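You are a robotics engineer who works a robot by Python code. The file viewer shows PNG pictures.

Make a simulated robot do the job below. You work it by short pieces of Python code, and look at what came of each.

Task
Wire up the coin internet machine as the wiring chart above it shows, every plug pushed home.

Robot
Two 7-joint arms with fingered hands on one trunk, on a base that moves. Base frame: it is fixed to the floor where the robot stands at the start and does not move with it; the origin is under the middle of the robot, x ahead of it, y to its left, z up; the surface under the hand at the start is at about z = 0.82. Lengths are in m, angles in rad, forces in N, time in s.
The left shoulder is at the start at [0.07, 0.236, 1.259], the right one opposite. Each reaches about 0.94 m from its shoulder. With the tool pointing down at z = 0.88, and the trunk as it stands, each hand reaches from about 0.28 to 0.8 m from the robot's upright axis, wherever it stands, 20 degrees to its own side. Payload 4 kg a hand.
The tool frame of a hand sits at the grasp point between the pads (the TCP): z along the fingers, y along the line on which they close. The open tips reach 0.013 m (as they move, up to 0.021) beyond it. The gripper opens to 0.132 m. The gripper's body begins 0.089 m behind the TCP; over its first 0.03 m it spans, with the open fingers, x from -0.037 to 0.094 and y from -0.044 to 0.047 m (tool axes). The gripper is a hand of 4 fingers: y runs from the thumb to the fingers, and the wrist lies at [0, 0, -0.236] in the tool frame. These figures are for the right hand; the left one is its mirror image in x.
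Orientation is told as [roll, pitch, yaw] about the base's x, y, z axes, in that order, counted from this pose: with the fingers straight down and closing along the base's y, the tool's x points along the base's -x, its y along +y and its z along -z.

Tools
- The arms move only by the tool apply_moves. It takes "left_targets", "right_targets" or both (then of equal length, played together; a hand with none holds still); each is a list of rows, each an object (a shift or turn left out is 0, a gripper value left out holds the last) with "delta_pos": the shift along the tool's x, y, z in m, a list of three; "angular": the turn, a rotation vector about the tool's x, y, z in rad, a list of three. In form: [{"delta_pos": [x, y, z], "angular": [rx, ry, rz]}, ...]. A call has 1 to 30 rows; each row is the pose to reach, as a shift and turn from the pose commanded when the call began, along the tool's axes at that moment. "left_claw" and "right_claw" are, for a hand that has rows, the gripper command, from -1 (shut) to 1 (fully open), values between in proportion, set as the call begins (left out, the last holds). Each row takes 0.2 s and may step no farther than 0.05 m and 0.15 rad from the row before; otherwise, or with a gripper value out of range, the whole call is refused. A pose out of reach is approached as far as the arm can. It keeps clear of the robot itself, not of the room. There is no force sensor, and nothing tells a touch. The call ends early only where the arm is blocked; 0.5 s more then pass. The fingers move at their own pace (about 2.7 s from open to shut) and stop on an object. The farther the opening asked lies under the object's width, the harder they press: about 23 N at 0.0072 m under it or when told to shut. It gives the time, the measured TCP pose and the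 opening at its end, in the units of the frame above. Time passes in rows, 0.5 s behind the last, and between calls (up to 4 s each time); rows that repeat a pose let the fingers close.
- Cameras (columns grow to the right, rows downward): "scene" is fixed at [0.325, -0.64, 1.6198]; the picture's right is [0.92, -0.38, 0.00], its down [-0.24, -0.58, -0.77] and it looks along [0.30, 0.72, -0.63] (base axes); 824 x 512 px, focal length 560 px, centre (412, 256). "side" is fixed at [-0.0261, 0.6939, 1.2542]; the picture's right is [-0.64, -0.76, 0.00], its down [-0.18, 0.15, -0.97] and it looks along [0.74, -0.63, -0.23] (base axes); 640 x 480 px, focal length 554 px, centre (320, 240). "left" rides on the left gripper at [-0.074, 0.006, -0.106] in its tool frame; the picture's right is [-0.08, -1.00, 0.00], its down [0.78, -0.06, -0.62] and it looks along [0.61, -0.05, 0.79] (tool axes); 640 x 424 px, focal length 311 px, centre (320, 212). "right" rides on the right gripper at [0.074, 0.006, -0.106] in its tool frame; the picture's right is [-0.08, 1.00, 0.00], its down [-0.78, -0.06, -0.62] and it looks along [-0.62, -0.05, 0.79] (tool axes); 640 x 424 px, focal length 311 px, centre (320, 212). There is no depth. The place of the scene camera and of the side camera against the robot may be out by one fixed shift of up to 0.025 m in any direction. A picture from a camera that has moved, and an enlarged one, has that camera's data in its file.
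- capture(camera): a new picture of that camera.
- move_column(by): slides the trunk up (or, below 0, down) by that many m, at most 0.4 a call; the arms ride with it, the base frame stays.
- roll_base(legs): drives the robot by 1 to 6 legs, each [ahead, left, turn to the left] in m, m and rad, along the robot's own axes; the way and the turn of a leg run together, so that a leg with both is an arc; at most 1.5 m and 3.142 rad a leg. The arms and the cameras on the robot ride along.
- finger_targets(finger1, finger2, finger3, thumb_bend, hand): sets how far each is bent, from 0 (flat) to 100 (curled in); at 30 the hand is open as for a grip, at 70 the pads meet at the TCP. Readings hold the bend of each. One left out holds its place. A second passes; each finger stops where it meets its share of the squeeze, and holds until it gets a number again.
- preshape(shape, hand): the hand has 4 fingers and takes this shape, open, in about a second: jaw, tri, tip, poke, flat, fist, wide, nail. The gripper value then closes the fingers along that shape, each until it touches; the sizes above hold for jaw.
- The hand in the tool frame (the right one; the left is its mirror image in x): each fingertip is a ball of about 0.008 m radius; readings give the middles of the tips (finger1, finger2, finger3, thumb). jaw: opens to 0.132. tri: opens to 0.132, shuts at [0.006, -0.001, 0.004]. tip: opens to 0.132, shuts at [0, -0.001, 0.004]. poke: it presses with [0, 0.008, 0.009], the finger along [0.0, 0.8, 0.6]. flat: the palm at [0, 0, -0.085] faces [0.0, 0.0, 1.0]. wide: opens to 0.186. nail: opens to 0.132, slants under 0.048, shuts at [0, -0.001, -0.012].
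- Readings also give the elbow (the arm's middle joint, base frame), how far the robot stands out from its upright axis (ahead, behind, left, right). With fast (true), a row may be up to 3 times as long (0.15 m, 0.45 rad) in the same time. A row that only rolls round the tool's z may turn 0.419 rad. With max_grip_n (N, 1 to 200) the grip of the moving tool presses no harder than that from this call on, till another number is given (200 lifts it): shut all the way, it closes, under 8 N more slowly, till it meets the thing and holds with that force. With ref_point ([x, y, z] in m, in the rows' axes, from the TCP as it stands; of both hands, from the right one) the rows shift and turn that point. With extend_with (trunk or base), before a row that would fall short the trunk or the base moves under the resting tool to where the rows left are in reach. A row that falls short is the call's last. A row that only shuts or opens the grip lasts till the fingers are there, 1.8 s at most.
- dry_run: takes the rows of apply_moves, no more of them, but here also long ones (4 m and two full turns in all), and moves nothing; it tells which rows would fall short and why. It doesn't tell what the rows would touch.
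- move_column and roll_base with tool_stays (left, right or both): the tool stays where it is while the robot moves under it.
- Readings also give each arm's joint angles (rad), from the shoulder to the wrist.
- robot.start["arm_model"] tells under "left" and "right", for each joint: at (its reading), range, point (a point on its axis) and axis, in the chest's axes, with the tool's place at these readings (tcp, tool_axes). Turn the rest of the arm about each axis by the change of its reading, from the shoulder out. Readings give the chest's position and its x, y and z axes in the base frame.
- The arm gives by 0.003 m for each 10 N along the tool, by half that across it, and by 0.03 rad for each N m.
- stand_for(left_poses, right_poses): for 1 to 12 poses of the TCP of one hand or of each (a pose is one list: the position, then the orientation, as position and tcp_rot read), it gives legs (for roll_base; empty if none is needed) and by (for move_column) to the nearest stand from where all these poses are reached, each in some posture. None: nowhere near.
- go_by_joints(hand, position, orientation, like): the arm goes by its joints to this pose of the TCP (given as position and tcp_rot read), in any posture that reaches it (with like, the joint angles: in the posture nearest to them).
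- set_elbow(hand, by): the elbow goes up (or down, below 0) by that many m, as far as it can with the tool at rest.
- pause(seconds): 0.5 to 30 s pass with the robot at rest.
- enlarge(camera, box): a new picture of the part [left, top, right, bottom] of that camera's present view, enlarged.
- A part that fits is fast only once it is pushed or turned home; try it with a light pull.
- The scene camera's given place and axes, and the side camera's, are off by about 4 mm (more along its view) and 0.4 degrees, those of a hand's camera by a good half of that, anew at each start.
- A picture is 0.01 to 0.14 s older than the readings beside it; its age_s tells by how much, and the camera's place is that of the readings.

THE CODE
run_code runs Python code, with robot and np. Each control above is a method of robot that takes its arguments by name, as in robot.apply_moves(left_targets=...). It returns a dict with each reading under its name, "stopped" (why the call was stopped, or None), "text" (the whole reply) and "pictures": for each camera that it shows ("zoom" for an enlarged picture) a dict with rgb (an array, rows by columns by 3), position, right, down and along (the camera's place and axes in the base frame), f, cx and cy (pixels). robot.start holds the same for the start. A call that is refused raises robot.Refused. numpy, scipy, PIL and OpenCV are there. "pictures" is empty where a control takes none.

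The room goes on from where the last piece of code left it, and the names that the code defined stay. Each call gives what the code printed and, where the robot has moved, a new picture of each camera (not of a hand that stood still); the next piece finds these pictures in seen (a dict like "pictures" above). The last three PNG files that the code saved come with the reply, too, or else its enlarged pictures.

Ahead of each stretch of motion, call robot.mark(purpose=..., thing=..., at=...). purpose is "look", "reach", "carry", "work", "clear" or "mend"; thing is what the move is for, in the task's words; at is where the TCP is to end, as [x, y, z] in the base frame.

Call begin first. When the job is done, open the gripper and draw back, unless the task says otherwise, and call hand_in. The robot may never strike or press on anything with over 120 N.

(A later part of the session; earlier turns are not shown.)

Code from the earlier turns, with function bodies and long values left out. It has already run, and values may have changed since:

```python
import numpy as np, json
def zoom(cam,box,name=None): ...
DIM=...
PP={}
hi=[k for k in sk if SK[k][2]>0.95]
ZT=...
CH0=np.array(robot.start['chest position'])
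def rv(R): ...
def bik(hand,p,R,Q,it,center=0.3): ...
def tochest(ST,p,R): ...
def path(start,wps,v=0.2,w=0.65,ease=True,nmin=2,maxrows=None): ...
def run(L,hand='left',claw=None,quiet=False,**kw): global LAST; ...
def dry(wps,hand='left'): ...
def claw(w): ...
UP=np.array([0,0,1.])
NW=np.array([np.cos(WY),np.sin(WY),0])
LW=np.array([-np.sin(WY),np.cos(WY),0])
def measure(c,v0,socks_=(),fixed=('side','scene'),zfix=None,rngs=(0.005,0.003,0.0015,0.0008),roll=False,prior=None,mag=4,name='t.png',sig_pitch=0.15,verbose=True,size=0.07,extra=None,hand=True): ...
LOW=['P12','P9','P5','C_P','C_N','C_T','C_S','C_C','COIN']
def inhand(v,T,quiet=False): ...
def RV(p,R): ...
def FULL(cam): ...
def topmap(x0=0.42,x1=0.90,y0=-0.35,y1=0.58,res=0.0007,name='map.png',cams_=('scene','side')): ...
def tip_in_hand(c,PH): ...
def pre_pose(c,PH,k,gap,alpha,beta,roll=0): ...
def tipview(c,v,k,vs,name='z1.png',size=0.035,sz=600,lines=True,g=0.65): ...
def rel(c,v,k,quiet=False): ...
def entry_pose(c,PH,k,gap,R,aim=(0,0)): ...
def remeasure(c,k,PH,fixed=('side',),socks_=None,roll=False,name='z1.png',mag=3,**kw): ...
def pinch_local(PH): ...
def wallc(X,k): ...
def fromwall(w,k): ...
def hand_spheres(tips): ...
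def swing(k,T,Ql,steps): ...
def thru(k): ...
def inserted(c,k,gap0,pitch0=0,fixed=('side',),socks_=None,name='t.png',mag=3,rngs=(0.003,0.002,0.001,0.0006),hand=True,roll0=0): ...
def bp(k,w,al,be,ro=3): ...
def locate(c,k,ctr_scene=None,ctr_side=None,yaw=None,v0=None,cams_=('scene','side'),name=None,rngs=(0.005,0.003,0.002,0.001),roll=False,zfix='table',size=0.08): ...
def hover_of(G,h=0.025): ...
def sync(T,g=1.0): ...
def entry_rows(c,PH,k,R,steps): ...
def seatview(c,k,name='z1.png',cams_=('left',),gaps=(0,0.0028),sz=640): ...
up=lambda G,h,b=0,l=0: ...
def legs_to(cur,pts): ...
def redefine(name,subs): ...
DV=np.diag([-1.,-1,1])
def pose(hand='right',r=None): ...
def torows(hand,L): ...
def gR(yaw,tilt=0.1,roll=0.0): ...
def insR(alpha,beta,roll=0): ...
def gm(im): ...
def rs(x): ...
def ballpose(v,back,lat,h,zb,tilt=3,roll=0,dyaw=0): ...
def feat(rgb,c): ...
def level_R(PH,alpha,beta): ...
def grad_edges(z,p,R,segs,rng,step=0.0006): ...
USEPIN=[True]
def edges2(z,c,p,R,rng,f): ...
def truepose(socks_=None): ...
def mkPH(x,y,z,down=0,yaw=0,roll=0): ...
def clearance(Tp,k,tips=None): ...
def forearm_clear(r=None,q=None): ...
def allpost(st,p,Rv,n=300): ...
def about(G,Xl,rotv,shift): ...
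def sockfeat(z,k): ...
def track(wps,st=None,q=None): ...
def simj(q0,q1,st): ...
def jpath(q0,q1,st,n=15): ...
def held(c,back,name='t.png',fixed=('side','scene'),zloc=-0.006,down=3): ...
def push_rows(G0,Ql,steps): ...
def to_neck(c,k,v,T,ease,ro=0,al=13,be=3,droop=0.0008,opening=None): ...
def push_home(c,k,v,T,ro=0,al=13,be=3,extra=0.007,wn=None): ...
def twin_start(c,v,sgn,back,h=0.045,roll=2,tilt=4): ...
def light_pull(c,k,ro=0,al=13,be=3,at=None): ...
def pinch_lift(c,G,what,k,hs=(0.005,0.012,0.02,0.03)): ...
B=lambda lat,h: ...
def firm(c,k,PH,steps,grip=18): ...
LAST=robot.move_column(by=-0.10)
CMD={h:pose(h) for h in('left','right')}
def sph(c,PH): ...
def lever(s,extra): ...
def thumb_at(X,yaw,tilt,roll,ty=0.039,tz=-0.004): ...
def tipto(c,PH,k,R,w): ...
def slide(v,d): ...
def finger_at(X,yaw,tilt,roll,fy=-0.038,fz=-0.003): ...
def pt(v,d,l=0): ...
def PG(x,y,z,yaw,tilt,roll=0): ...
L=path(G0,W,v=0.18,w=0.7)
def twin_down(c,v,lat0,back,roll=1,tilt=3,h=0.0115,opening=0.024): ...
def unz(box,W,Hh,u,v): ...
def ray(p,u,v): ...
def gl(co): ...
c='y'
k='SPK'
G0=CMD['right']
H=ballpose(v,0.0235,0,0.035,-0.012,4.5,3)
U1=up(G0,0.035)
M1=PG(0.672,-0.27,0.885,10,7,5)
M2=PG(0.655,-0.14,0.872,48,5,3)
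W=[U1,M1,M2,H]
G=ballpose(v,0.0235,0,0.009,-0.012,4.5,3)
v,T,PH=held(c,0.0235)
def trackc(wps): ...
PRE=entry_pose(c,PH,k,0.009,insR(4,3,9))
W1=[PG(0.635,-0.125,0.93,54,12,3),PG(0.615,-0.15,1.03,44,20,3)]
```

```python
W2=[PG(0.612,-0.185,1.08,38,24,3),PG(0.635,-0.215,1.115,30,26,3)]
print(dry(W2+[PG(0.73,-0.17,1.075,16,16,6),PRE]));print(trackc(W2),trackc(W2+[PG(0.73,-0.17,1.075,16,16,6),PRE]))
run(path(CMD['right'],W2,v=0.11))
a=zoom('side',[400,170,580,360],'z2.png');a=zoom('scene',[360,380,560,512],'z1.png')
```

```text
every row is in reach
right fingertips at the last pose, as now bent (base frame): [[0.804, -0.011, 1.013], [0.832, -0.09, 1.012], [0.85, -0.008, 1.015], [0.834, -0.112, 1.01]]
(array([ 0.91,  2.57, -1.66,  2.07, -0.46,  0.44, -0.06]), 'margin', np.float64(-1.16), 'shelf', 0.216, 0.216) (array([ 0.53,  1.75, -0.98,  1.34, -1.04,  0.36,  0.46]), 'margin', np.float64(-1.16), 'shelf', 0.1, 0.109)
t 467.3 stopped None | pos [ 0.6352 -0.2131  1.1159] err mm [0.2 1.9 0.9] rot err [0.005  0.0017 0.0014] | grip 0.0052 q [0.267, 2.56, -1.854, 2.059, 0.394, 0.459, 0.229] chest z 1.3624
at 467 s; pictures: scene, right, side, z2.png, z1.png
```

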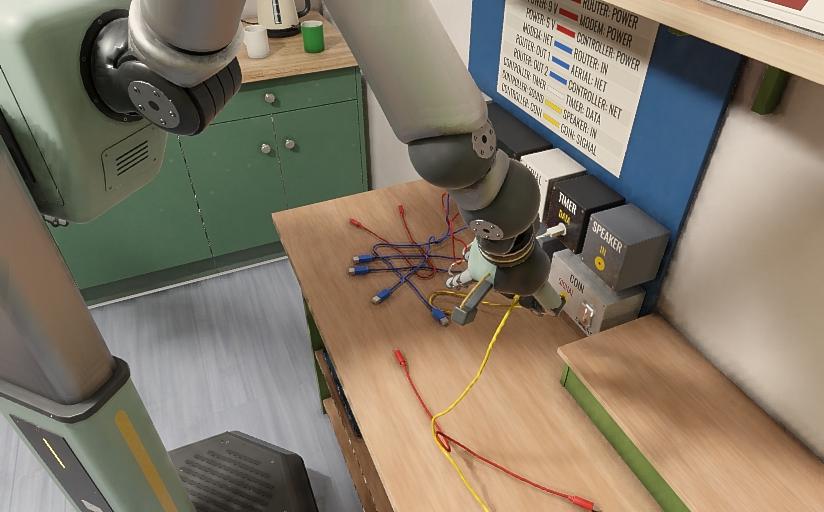

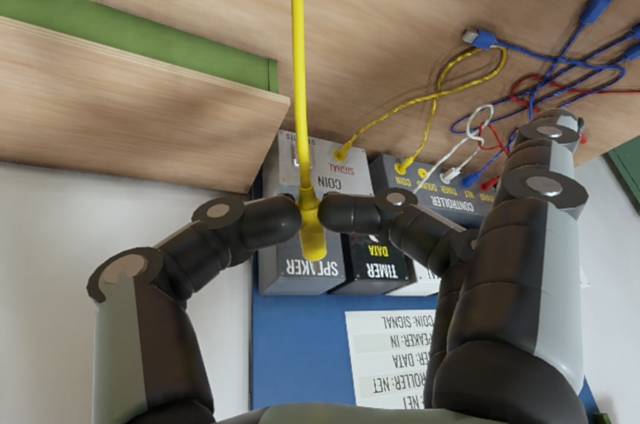

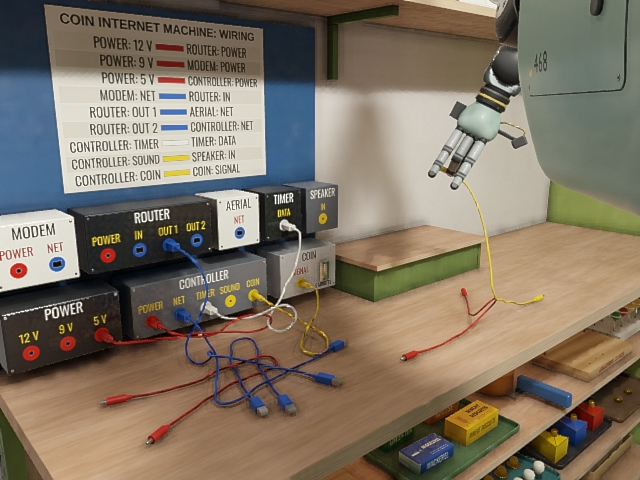

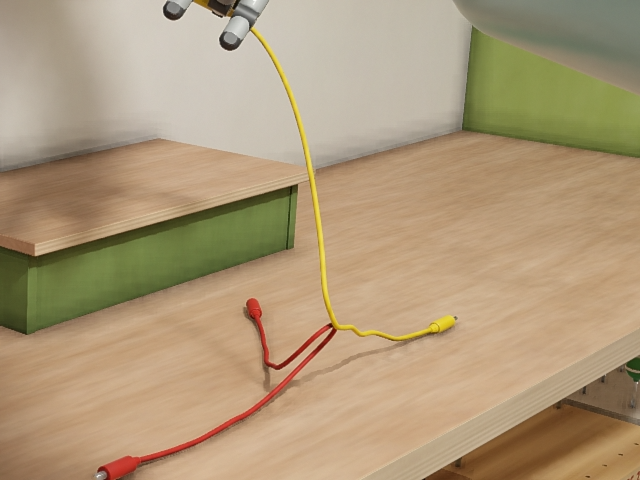

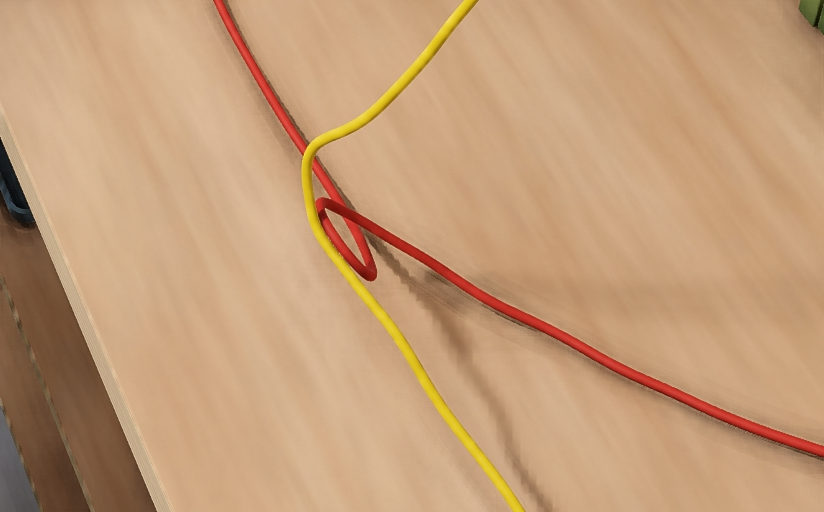

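```python
a=zoom('side',[475,285,525,322],'z2.png');a=zoom('scene',[410,405,480,465],'z1.png');print(forearm_clear())
```

```text
(array([[ 0.248,  0.102,  1.363],
       [ 0.301,  0.051,  1.363],
       [ 0.325, -0.005,  1.447],
       [ 0.399, -0.158,  1.624],
       [ 0.501, -0.272,  1.388],
       [ 0.55 , -0.28 ,  1.326],
       [ 0.569, -0.265,  1.277]]), 0.24174782919194118)
at 467 s; pictures: z2.png, z1.png
```

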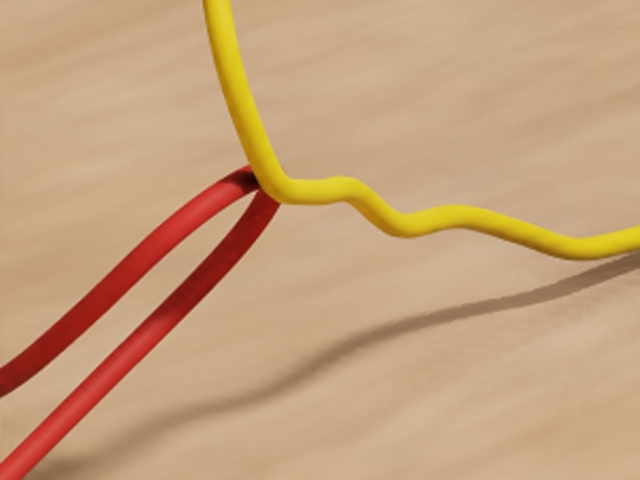

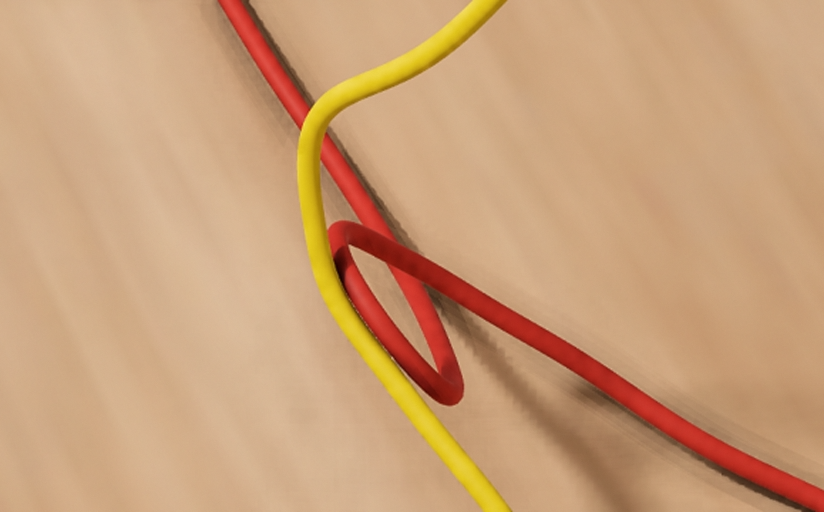

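```python
W3=[PG(0.69,-0.205,1.115,22,24,4),PG(0.745,-0.165,1.075,13,17,6)]
print(dry(W3+[PRE]));print(trackc(W3),trackc(W3+[PRE]))
run(path(CMD['right'],W3,v=0.11));print(forearm_clear())
a=zoom('scene',[380,360,600,512],'z1.png')
```

```text
every row is in reach
right fingertips at the last pose, as now bent (base frame): [[0.804, -0.011, 1.013], [0.832, -0.089, 1.012], [0.85, -0.008, 1.015], [0.834, -0.112, 1.01]]
(array([ 0.03,  2.38, -1.38,  1.89,  0.14,  0.38,  0.78]), 'margin', np.float64(0.02), 'shelf', 0.126, 0.126) (array([-0.31,  2.06, -0.77,  1.46, -0.29,  0.61,  0.94]), 'margin', np.float64(0.02), 'shelf', 0.081, 0.081)
t 470.1 stopped None | pos [ 0.745 -0.164  1.074] err mm [ 0.  1. -1.] rot err [-0.001  -0.0022  0.0046] | grip 0.0051 q [0.087, 2.374, -1.395, 1.895, 0.093, 0.38, 0.742] chest z 1.3622
(array([[ 0.248,  0.103,  1.363],
       [ 0.3  ,  0.052,  1.363],
       [ 0.348, -0.003,  1.437],
       [ 0.479, -0.142,  1.59 ],
       [ 0.637, -0.2  ,  1.364],
       [ 0.68 , -0.205,  1.299],
       [ 0.695, -0.196,  1.247]]), 0.129191955942567)
at 470 s; pictures: scene, right, side, z1.png
```

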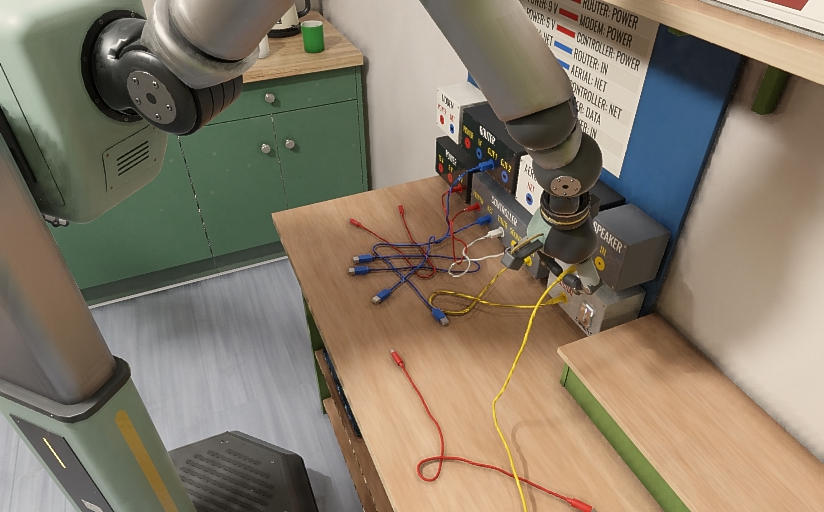

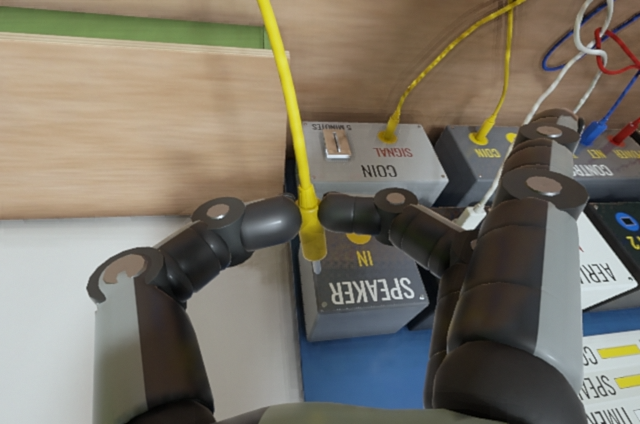

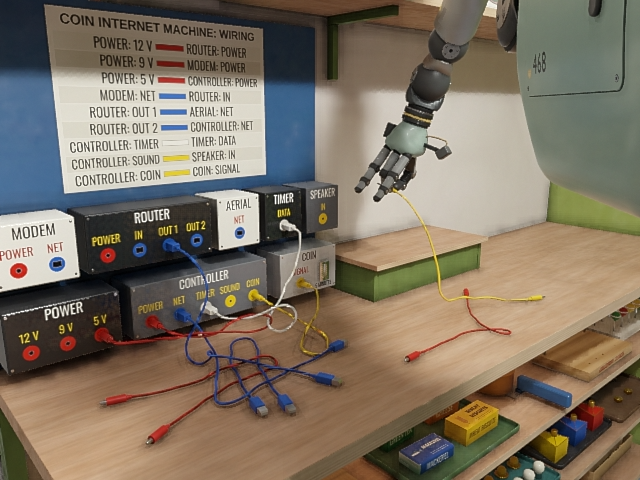

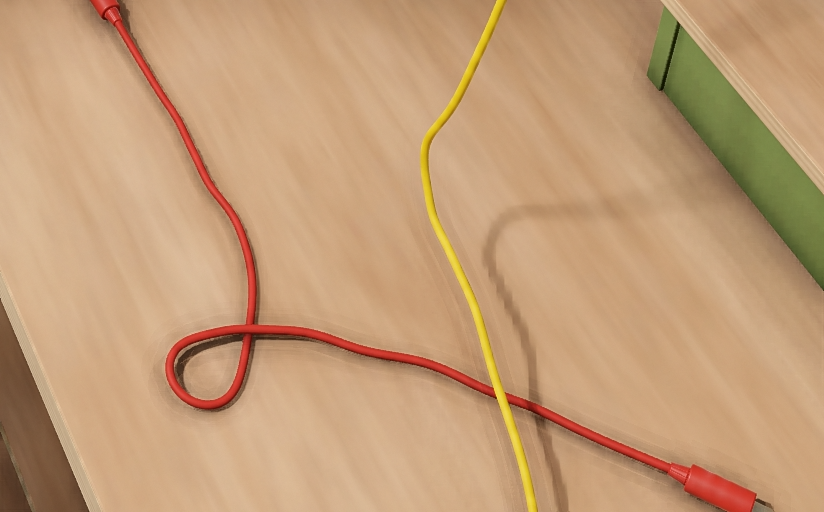

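```python
RO=11;Rk=insR(4,3,RO);PRE=entry_pose(c,PH,k,0.009,Rk)
W=[(PRE[0]-NW*0.03+UP*0.018-LW*0.018,insR(8,6,9)),PRE];print(dry(W));print(trackc(W))
run(path(CMD['right'],W,v=0.09));print(forearm_clear()[1])
v,T,PH=remeasure(c,k,PH,fixed=('side','scene'))
```

```text
every row is in reach
right fingertips at the last pose, as now bent (base frame): [[0.804, -0.011, 1.016], [0.832, -0.09, 1.012], [0.85, -0.009, 1.018], [0.834, -0.113, 1.01]]
(array([-0.22,  2.01, -0.79,  1.44, -0.36,  0.62,  0.87]), 'margin', np.float64(0.22), 'shelf', 0.086, 0.086)
t 472.6 stopped None | pos [ 0.834  -0.0961  0.9989] err mm [-0.  -0.1 -1.8] rot err [0.0013 0.0036 0.0006] | grip 0.0051 q [-0.265, 2.035, -0.813, 1.442, -0.265, 0.639, 0.923] chest z 1.3618
0.08517005876629861
plug [ 0.859  -0.0997  1.0064] [ 4.6 -3.1 -0. ] [('right', 96, 0.09), ('side', 14, 0.24), ('scene', 48, 0.14)] sockets ['C_T', 'C_C', 'COIN', 'SPK']
tcp [ 0.8341 -0.0975  0.9985] vs cmd mm [ 0.  -1.6 -2.2] [ 0.0007  0.0025 -0.0002]
in hand: shoulder [25.3  2.4 -6.9] axis at pinch (y,z) mm [ 2.8 -7.3] nose-down 0.9 yaw(to fingers) -0.9
tip gap 8.3  tip off (left,up) -1.89 -0.07 | axis hits wall at (left,up) -1.42 0.38 | shoulder gap 22.2 | nose-up 3.1 left 3.3 roll -0.0
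at 473 s; pictures: scene, right, side, z1.png
```

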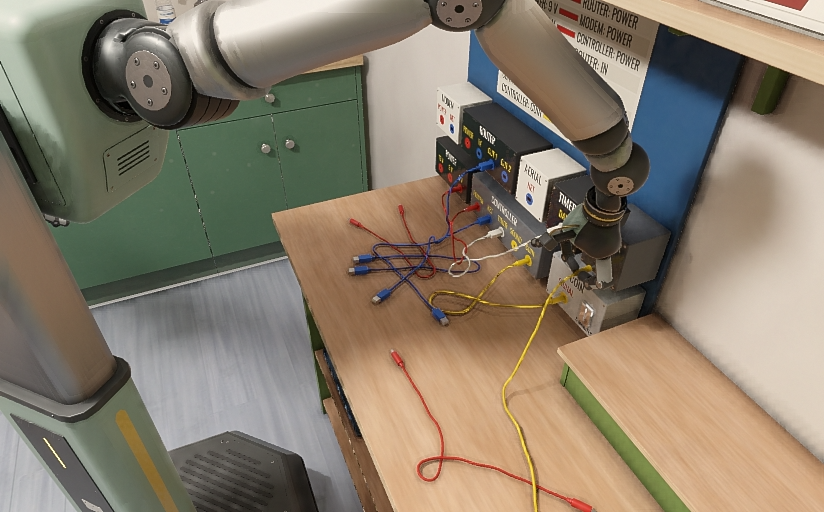

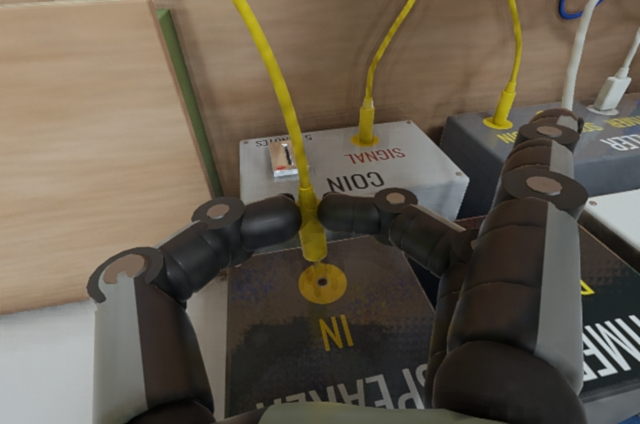

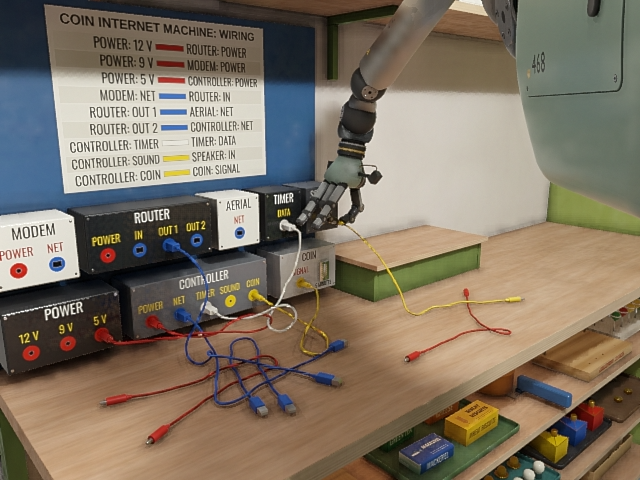

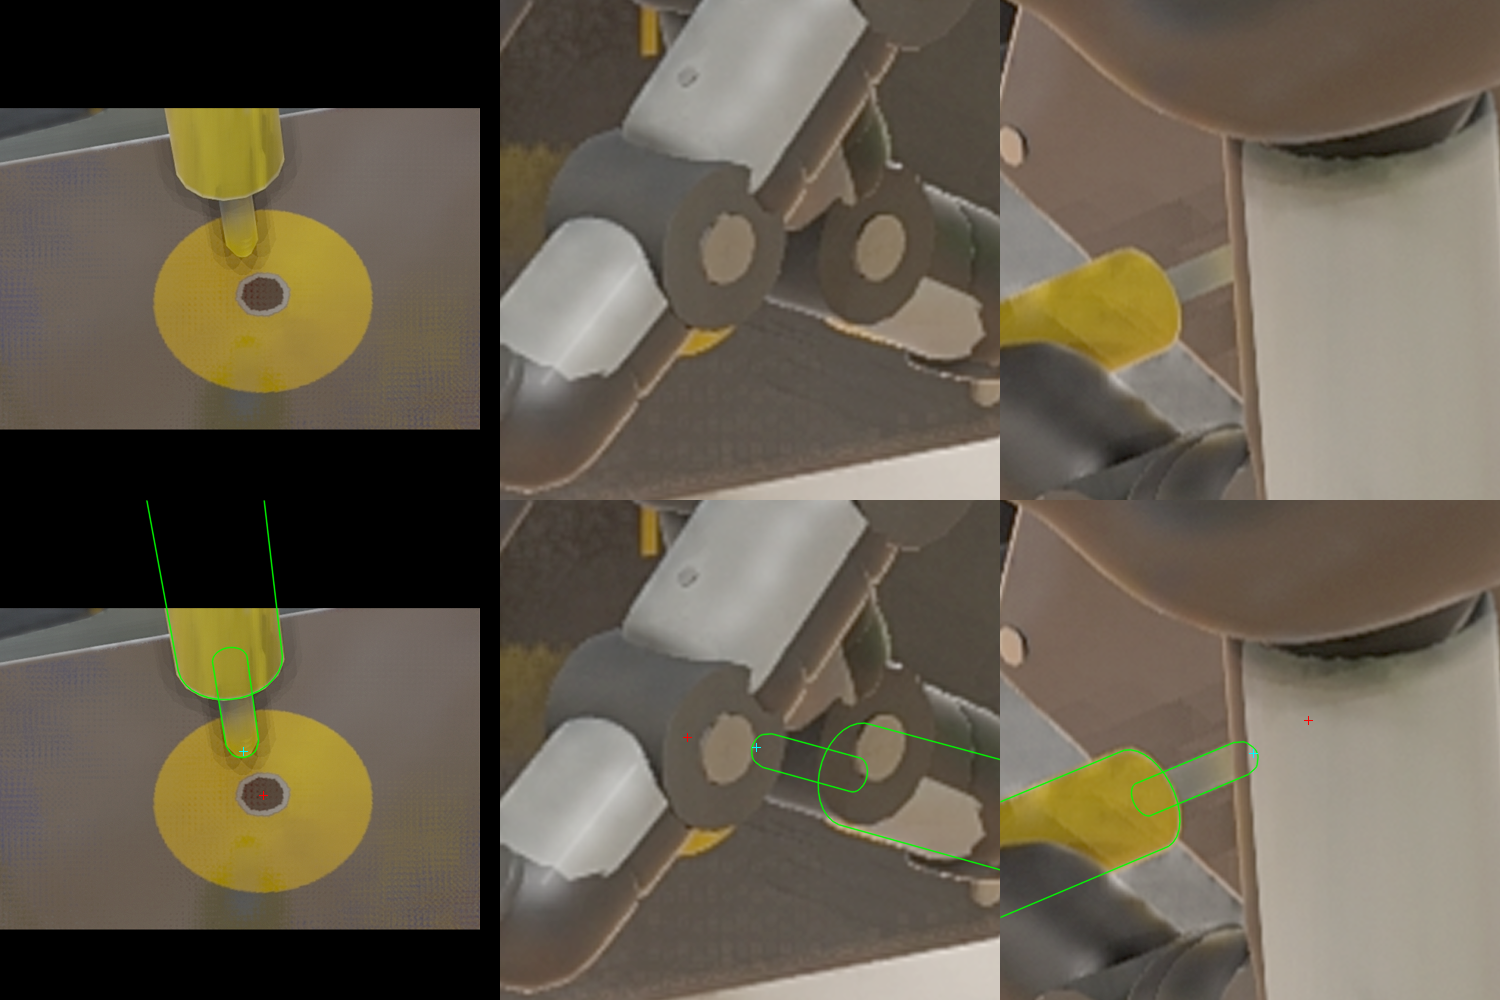

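```python
v,T,PH=remeasure(c,k,PH,fixed=('scene',),name=None)
sync(T,0.8);Rk=insR(3,2,RO)
L=[entry_pose(c,PH,k,g_,Rk,aim=(0,0.0002)) for g_ in(0.0065,0.004,0.0025)]
print([clearance(l,k) for l in L]);run(L)
v,T,PH=remeasure(c,k,PH,fixed=('scene',))
```

```text
plug [ 0.8591 -0.0997  1.0065] [ 4.5 -3.4 -0. ] [('right', 89, 0.12), ('scene', 52, 0.17)] sockets ['C_T', 'C_C', 'COIN', 'SPK']
tcp [ 0.8341 -0.0975  0.9984] vs cmd mm [ 0.1 -1.6 -2.2] [ 0.0008  0.0029 -0.0001]
in hand: shoulder [25.2  2.3 -7. ] axis at pinch (y,z) mm [ 2.7 -7.2] nose-down 0.5 yaw(to fingers) -0.9
tip gap 8.2  tip off (left,up) -1.87 0.08 | axis hits wall at (left,up) -1.40 0.58 | shoulder gap 22.2 | nose-up 3.4 left 3.3 roll -0.0
Traceback (most recent call last):
  File "code258", line 1, in <module>
    v,T,PH=remeasure(c,k,PH,fixed=('scene',),name=None)
           ~~~~~~~~~^^^^^^^^^^^^^^^^^^^^^^^^^^^^^^^^^^^
ValueError: unknown file extension:
at 473 s; pictures: 3252_zoom.png, 3253_zoom.png, 3255_zoom.png
```

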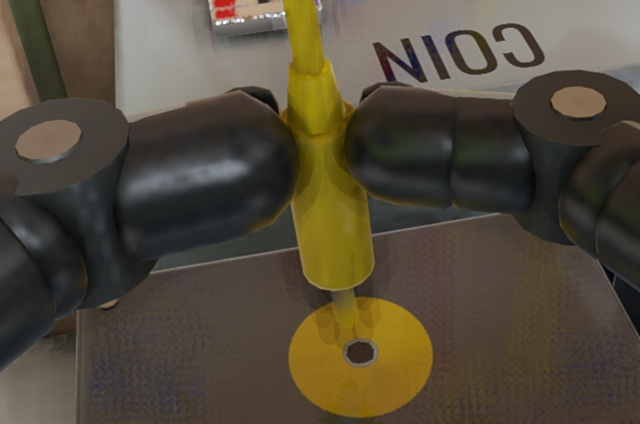

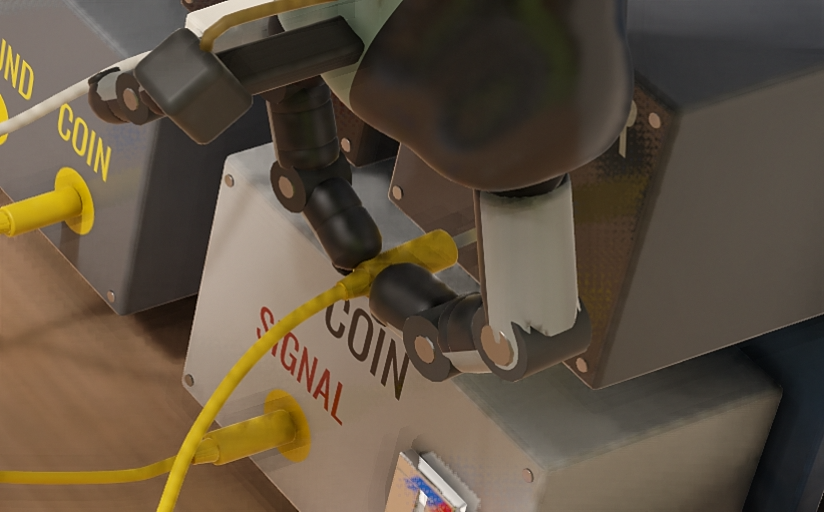

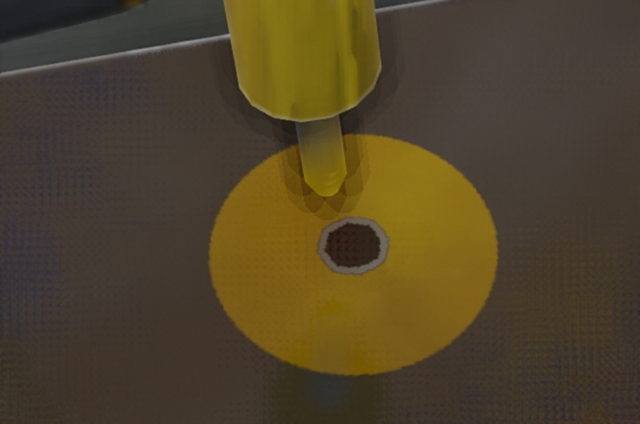

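```python
sync(T,0.8);Rk=insR(3,2,RO)
L=[entry_pose(c,PH,k,g_,Rk,aim=(0,0.0002)) for g_ in(0.0065,0.004,0.0025)]
print([clearance(l,k) for l in L]);run(L)
v,T,PH=remeasure(c,k,PH,fixed=('scene',))
```

```text
[(0.0153, 5), (0.0128, 5), (0.0113, 5)]
t 473.6 stopped None | pos [ 0.8407 -0.094   0.9995] err mm [1.  1.1 0.3] rot err [-0.0022 -0.0017 -0.0025] | grip 0.0051 q [-0.3, 2.028, -0.766, 1.414, -0.293, 0.653, 0.937] chest z 1.3618
plug [ 0.8647 -0.0971  1.0072] [ 3.4 -3.2 -0. ] [('right', 92, 0.15), ('scene', 50, 0.17)] sockets ['C_T', 'C_S', 'C_C', 'COIN', 'SPK']
tcp [ 0.8399 -0.0945  0.9991] vs cmd mm [ 0.2  0.6 -0.2] [-0.0032 -0.0037 -0.003 ]
in hand: shoulder [25.1  2.4 -7.3] axis at pinch (y,z) mm [ 2.8 -7.4] nose-down 0.1 yaw(to fingers) -0.8
tip gap 2.5  tip off (left,up) 0.25 0.71 | axis hits wall at (left,up) 0.34 0.85 | shoulder gap 16.5 | nose-up 3.2 left 2.1 roll -0.0
at 474 s; pictures: scene, right, side, z1.png
```

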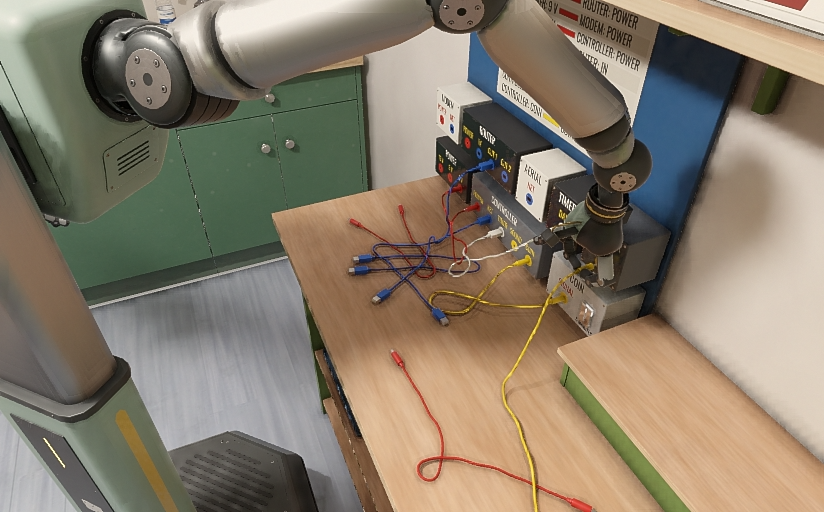

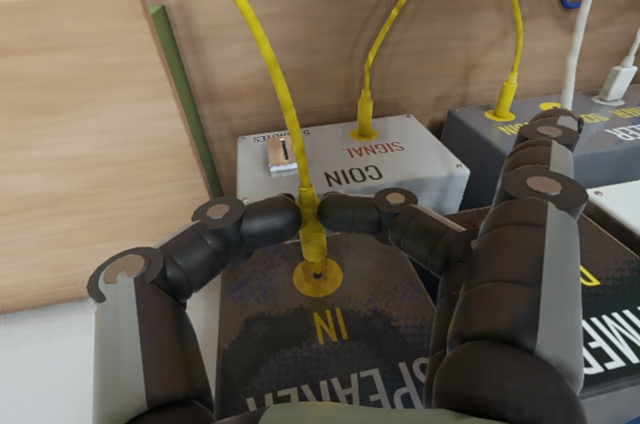

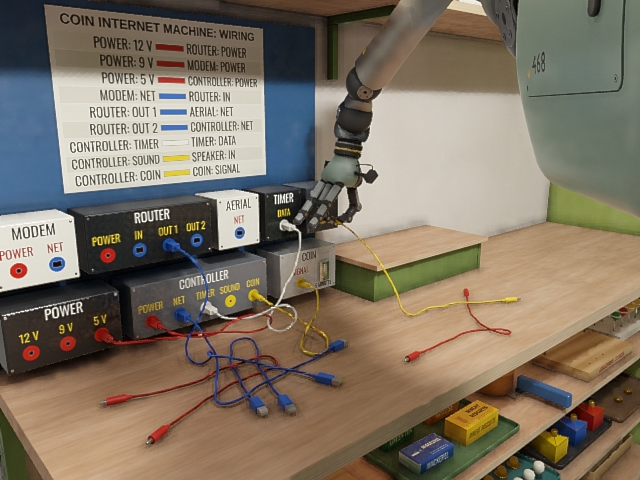

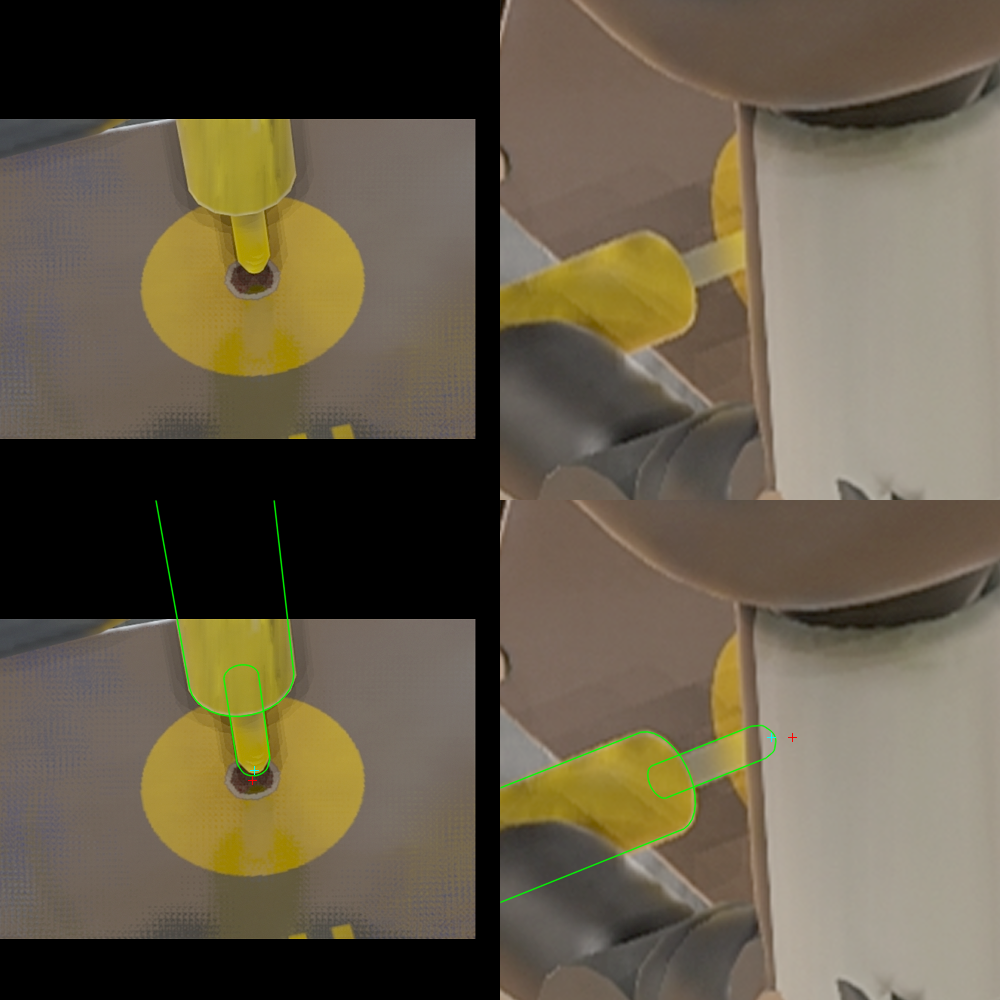

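```python
sync(T,0.6)
L=[tipto(c,PH,k,Rk,w_) for w_ in([-0.0008,0,0.0004],[0.0008,0,0.0005],[0.0025,0.0003,0.0009],[0.0042,0.0006,0.0013])]
print([clearance(l,k) for l in L])
robot.mark(purpose='work',thing='feed the yellow plug into SPEAKER IN socket',at=L[-1][0].tolist());run(L)
USEPIN[0]=False
v,T,vs=inserted(c,k,0.0102,pitch0=2,fixed=('scene',));PH2=inhand(v,T);print(forearm_clear()[1])
```

```text
[(0.0094, 5), (0.0078, 5), (0.0061, 5), (0.0044, 5)]
t 475.0 stopped None | pos [ 0.8457 -0.093   0.9991] err mm [-0.8  1.1 -0.7] rot err [-0.0042 -0.0008 -0.0016] | grip 0.0051 q [-0.325, 2.021, -0.737, 1.388, -0.302, 0.668, 0.934] chest z 1.3616
plug [ 0.8704 -0.097   1.0072] [ 2.9 -0.9  0. ] [('right', 87, 0.16), ('scene', 45, 0.11)] sockets ['C_T', 'C_S', 'C_C', 'COIN']
tcp [ 0.8457 -0.0942  0.9997] vs cmd mm [-0.8 -0.1 -0.1] [-0.0025 -0.0031 -0.0031]
tip gap -3.2  tip off (left,up) 0.10 0.16 | axis hits wall at (left,up) 0.01 0.11 | shoulder gap 10.8 | nose-up 0.9 left 1.7 roll 0.0
in hand: shoulder [24.9  2.8 -6.8] axis at pinch (y,z) mm [ 2.7 -7.8] nose-down 2.2 yaw(to fingers) 0.0
0.0813629141988922
at 475 s; pictures: scene, right, side, t.png
```

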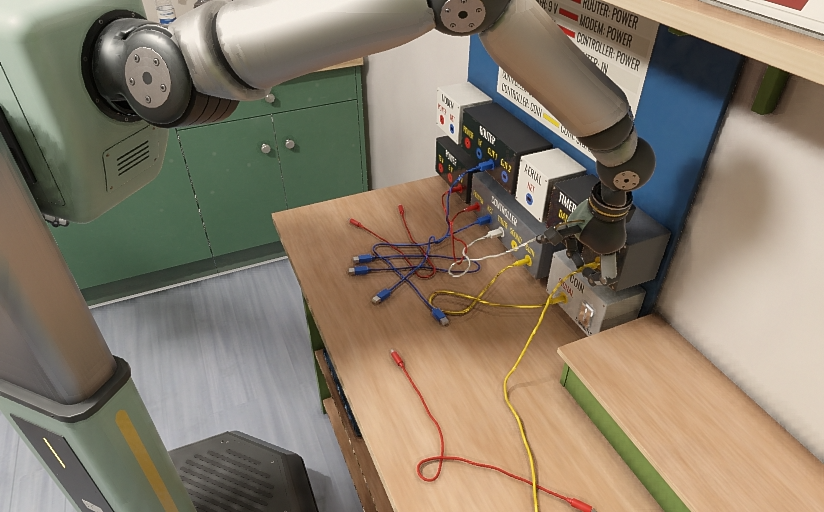

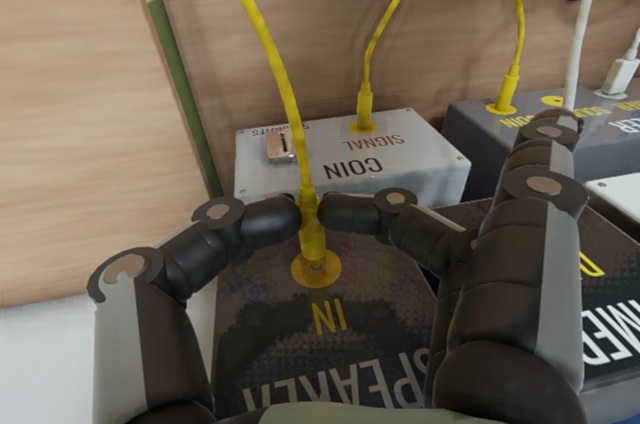

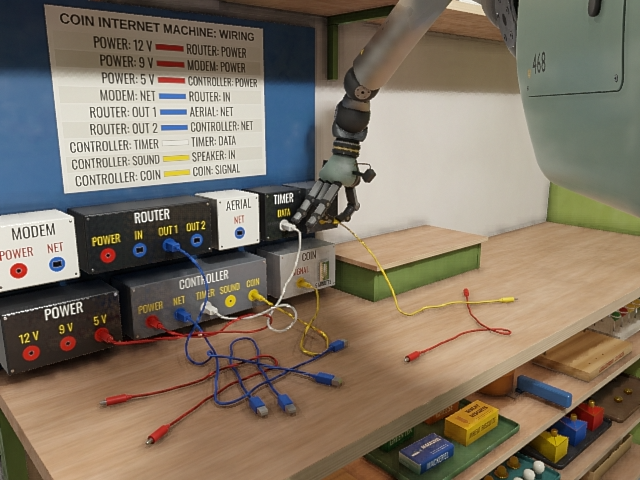

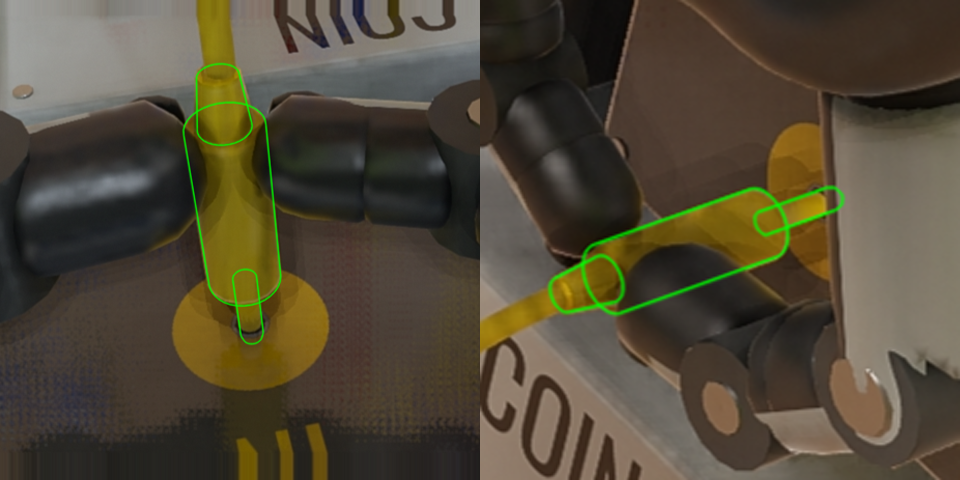

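```python
PH=PH2
firm(c,k,PH,[(0.0003,0,0.0001,0.3,0,0.3),(0.001,0.0001,0.0002,0.8,0,0.6),(0.0025,0.0003,0.0003,1.5,0,1.0),(0.004,0.0005,0.0003,2.3,0,1.4),(0.0055,0.0006,0.0003,3,0,1.7),(0.007,0.0006,0.0003,3.5,0,2)],grip=18)
v,T,vs=inserted(c,k,0.006,pitch0=0,fixed=('scene',));PH2=inhand(v,T);print(forearm_clear()[1],LAST['right_fingertips'])
```

```text
clear [4.7, 4.6, 4.0, 3.4, 2.6, 1.8]
t 476.6 stopped None | pos [ 0.8501 -0.0932  0.9986] err mm [-3.7  0.1 -1.5] rot err [-0.0003  0.0075 -0.0004] | grip 0.0021 q [-0.29, 2.018, -0.77, 1.407, -0.265, 0.621, 0.899] chest z 1.363
plug [ 0.8747 -0.0969  1.007 ] [ 2.6 -3.5  0. ] [('right', 66, 0.18), ('scene', 40, 0.11)] sockets ['C_S', 'C_C', 'COIN']
tcp [ 0.8504 -0.0941  0.9992] vs cmd mm [-3.4 -0.8 -1. ] [ 0.003   0.0049 -0.0033]
tip gap -7.5  tip off (left,up) 0.04 0.56 | axis hits wall at (left,up) -0.12 0.11 | shoulder gap 6.4 | nose-up 3.5 left 1.3 roll 0.0
in hand: shoulder [24.7  3.6 -6. ] axis at pinch (y,z) mm [ 2.6 -7. ] nose-down 2.3 yaw(to fingers) 2.4
0.08430046147189783 [[0.0233, 0.0837, 0.0024], [0.0003, 0.007, -0.0113], [-0.0235, 0.084, 0.0021], [0.0005, -0.0139, -0.0125]]
at 477 s; pictures: scene, right, side, t.png
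```

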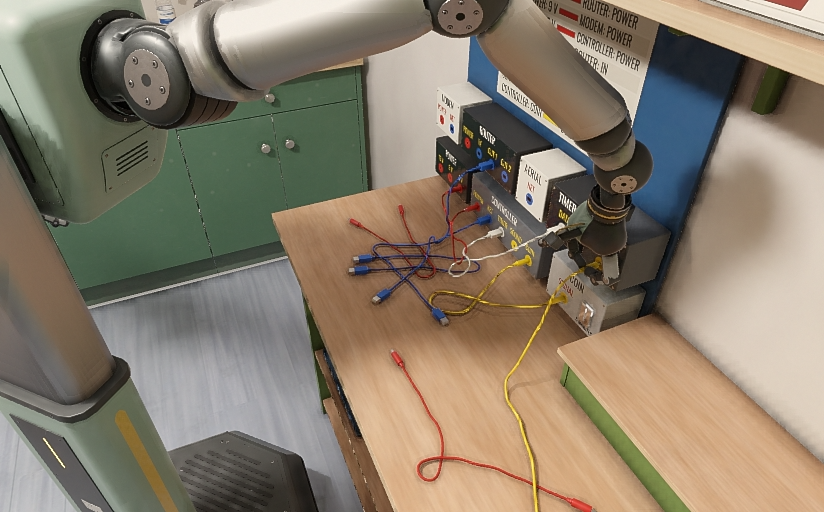

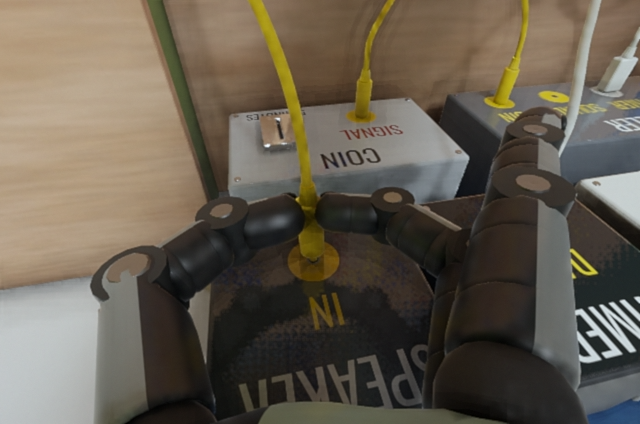

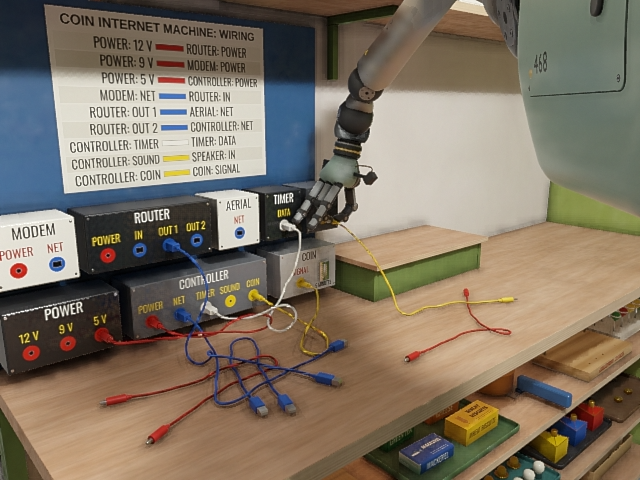

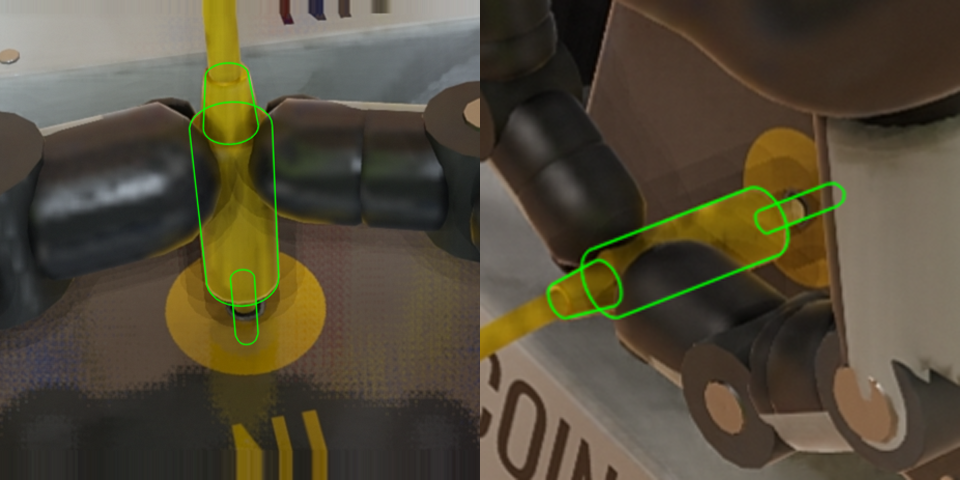

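```python
v,T=to_neck(c,k,v,T,0.0035,ro=RO,al=8,opening=0.019)
```

```text
t 479.7 stopped None | pos [ 0.841  -0.0928  0.9934] err mm [-0.3  1.8  0.4] rot err [0.0018 0.0061 0.0053] | grip 0.0199 q [-0.234, 2.025, -0.845, 1.473, -0.216, 0.553, 0.935] chest z 1.3648
plug [ 0.8748 -0.0968  1.007 ] [ 1.8 -2.5  0. ] [('right', 90, 0.16), ('side', 15, 0.17), ('scene', 50, 0.16)] sockets ['C_T', 'C_S', 'C_C', 'COIN']
tcp [ 0.8413 -0.0943  0.9932] vs cmd mm [-0.   0.3  0.1] [0.0017 0.0056 0.0066]
tip gap -7.6  tip off (left,up) -0.02 0.41 | axis hits wall at (left,up) -0.09 0.07 | shoulder gap 6.4 | nose-up 2.5 left 0.5 roll 0.0
in hand: shoulder [ 34.9   2.4 -10.1] axis at pinch (y,z) mm [  1.  -12.9] nose-down 4.6 yaw(to fingers) 2.3
ball line [-41.2  -0.8  -3. ] neck [-40.6  -0.5  -1.7]
at 480 s; pictures: scene, right, side, t.png
```

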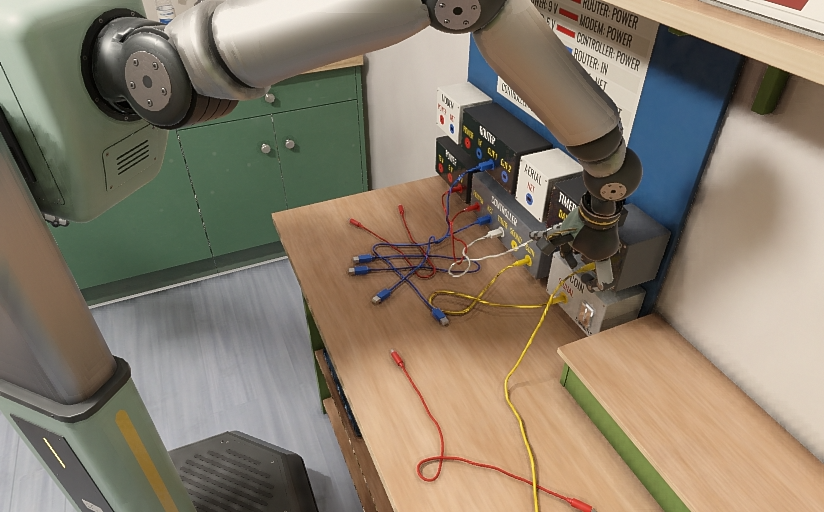

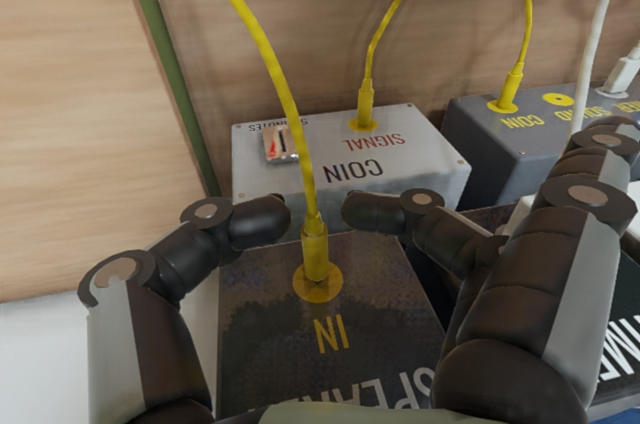

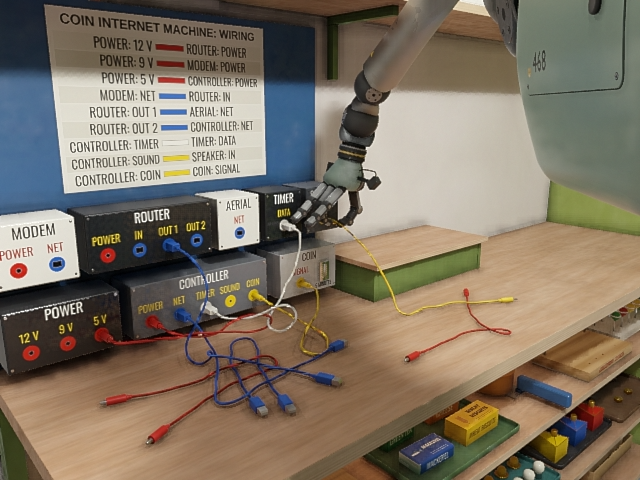

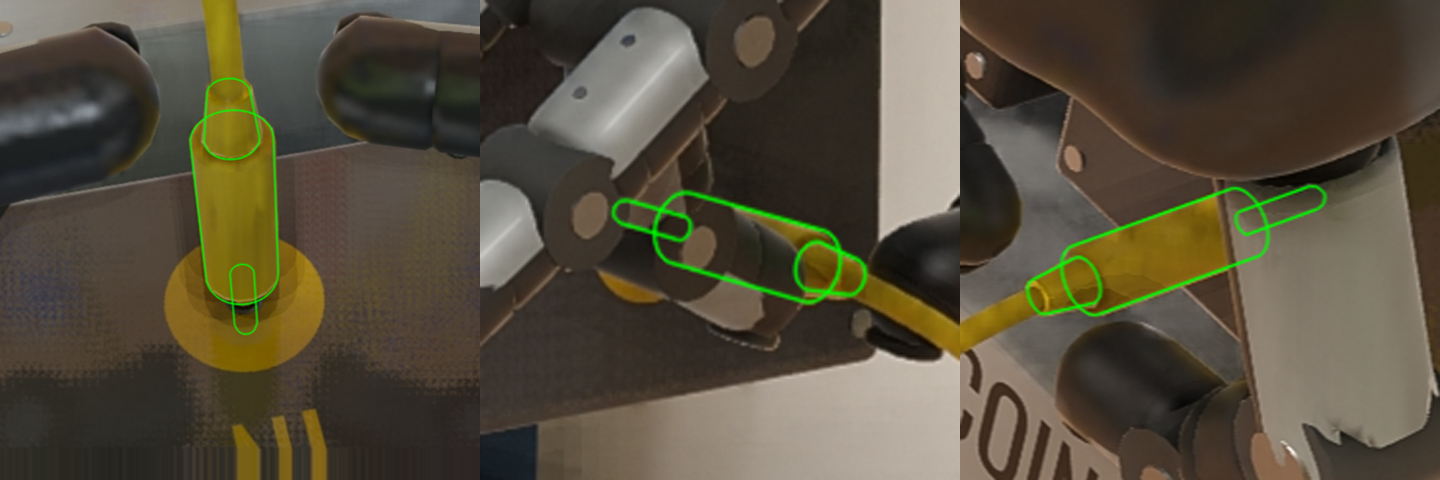

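```python
T=push_home(c,k,v,T,ro=RO,al=8,extra=0.0078);print(forearm_clear()[1])
```

```text
t 482.4 stopped None | pos [ 0.8484 -0.0932  0.9946] err mm [-7.6  0.  -1.1] rot err [-0.0049  0.0018 -0.0027] | grip 0.0008 q [-0.262, 2.014, -0.803, 1.44, -0.241, 0.564, 0.937] chest z 1.3643
right SPK (array([-0.,  0., -0.]), 54, 0.07)
ball line [-34.4  -0.6  -1.2] [[0.0229, 0.079, 0.0022], [-0.0001, 0.0066, -0.0121], [-0.0231, 0.0863, 0.0003], [0.0007, -0.0118, -0.0126]]
0.08957829723793975
at 482 s; pictures: scene, right, side, a.png
```

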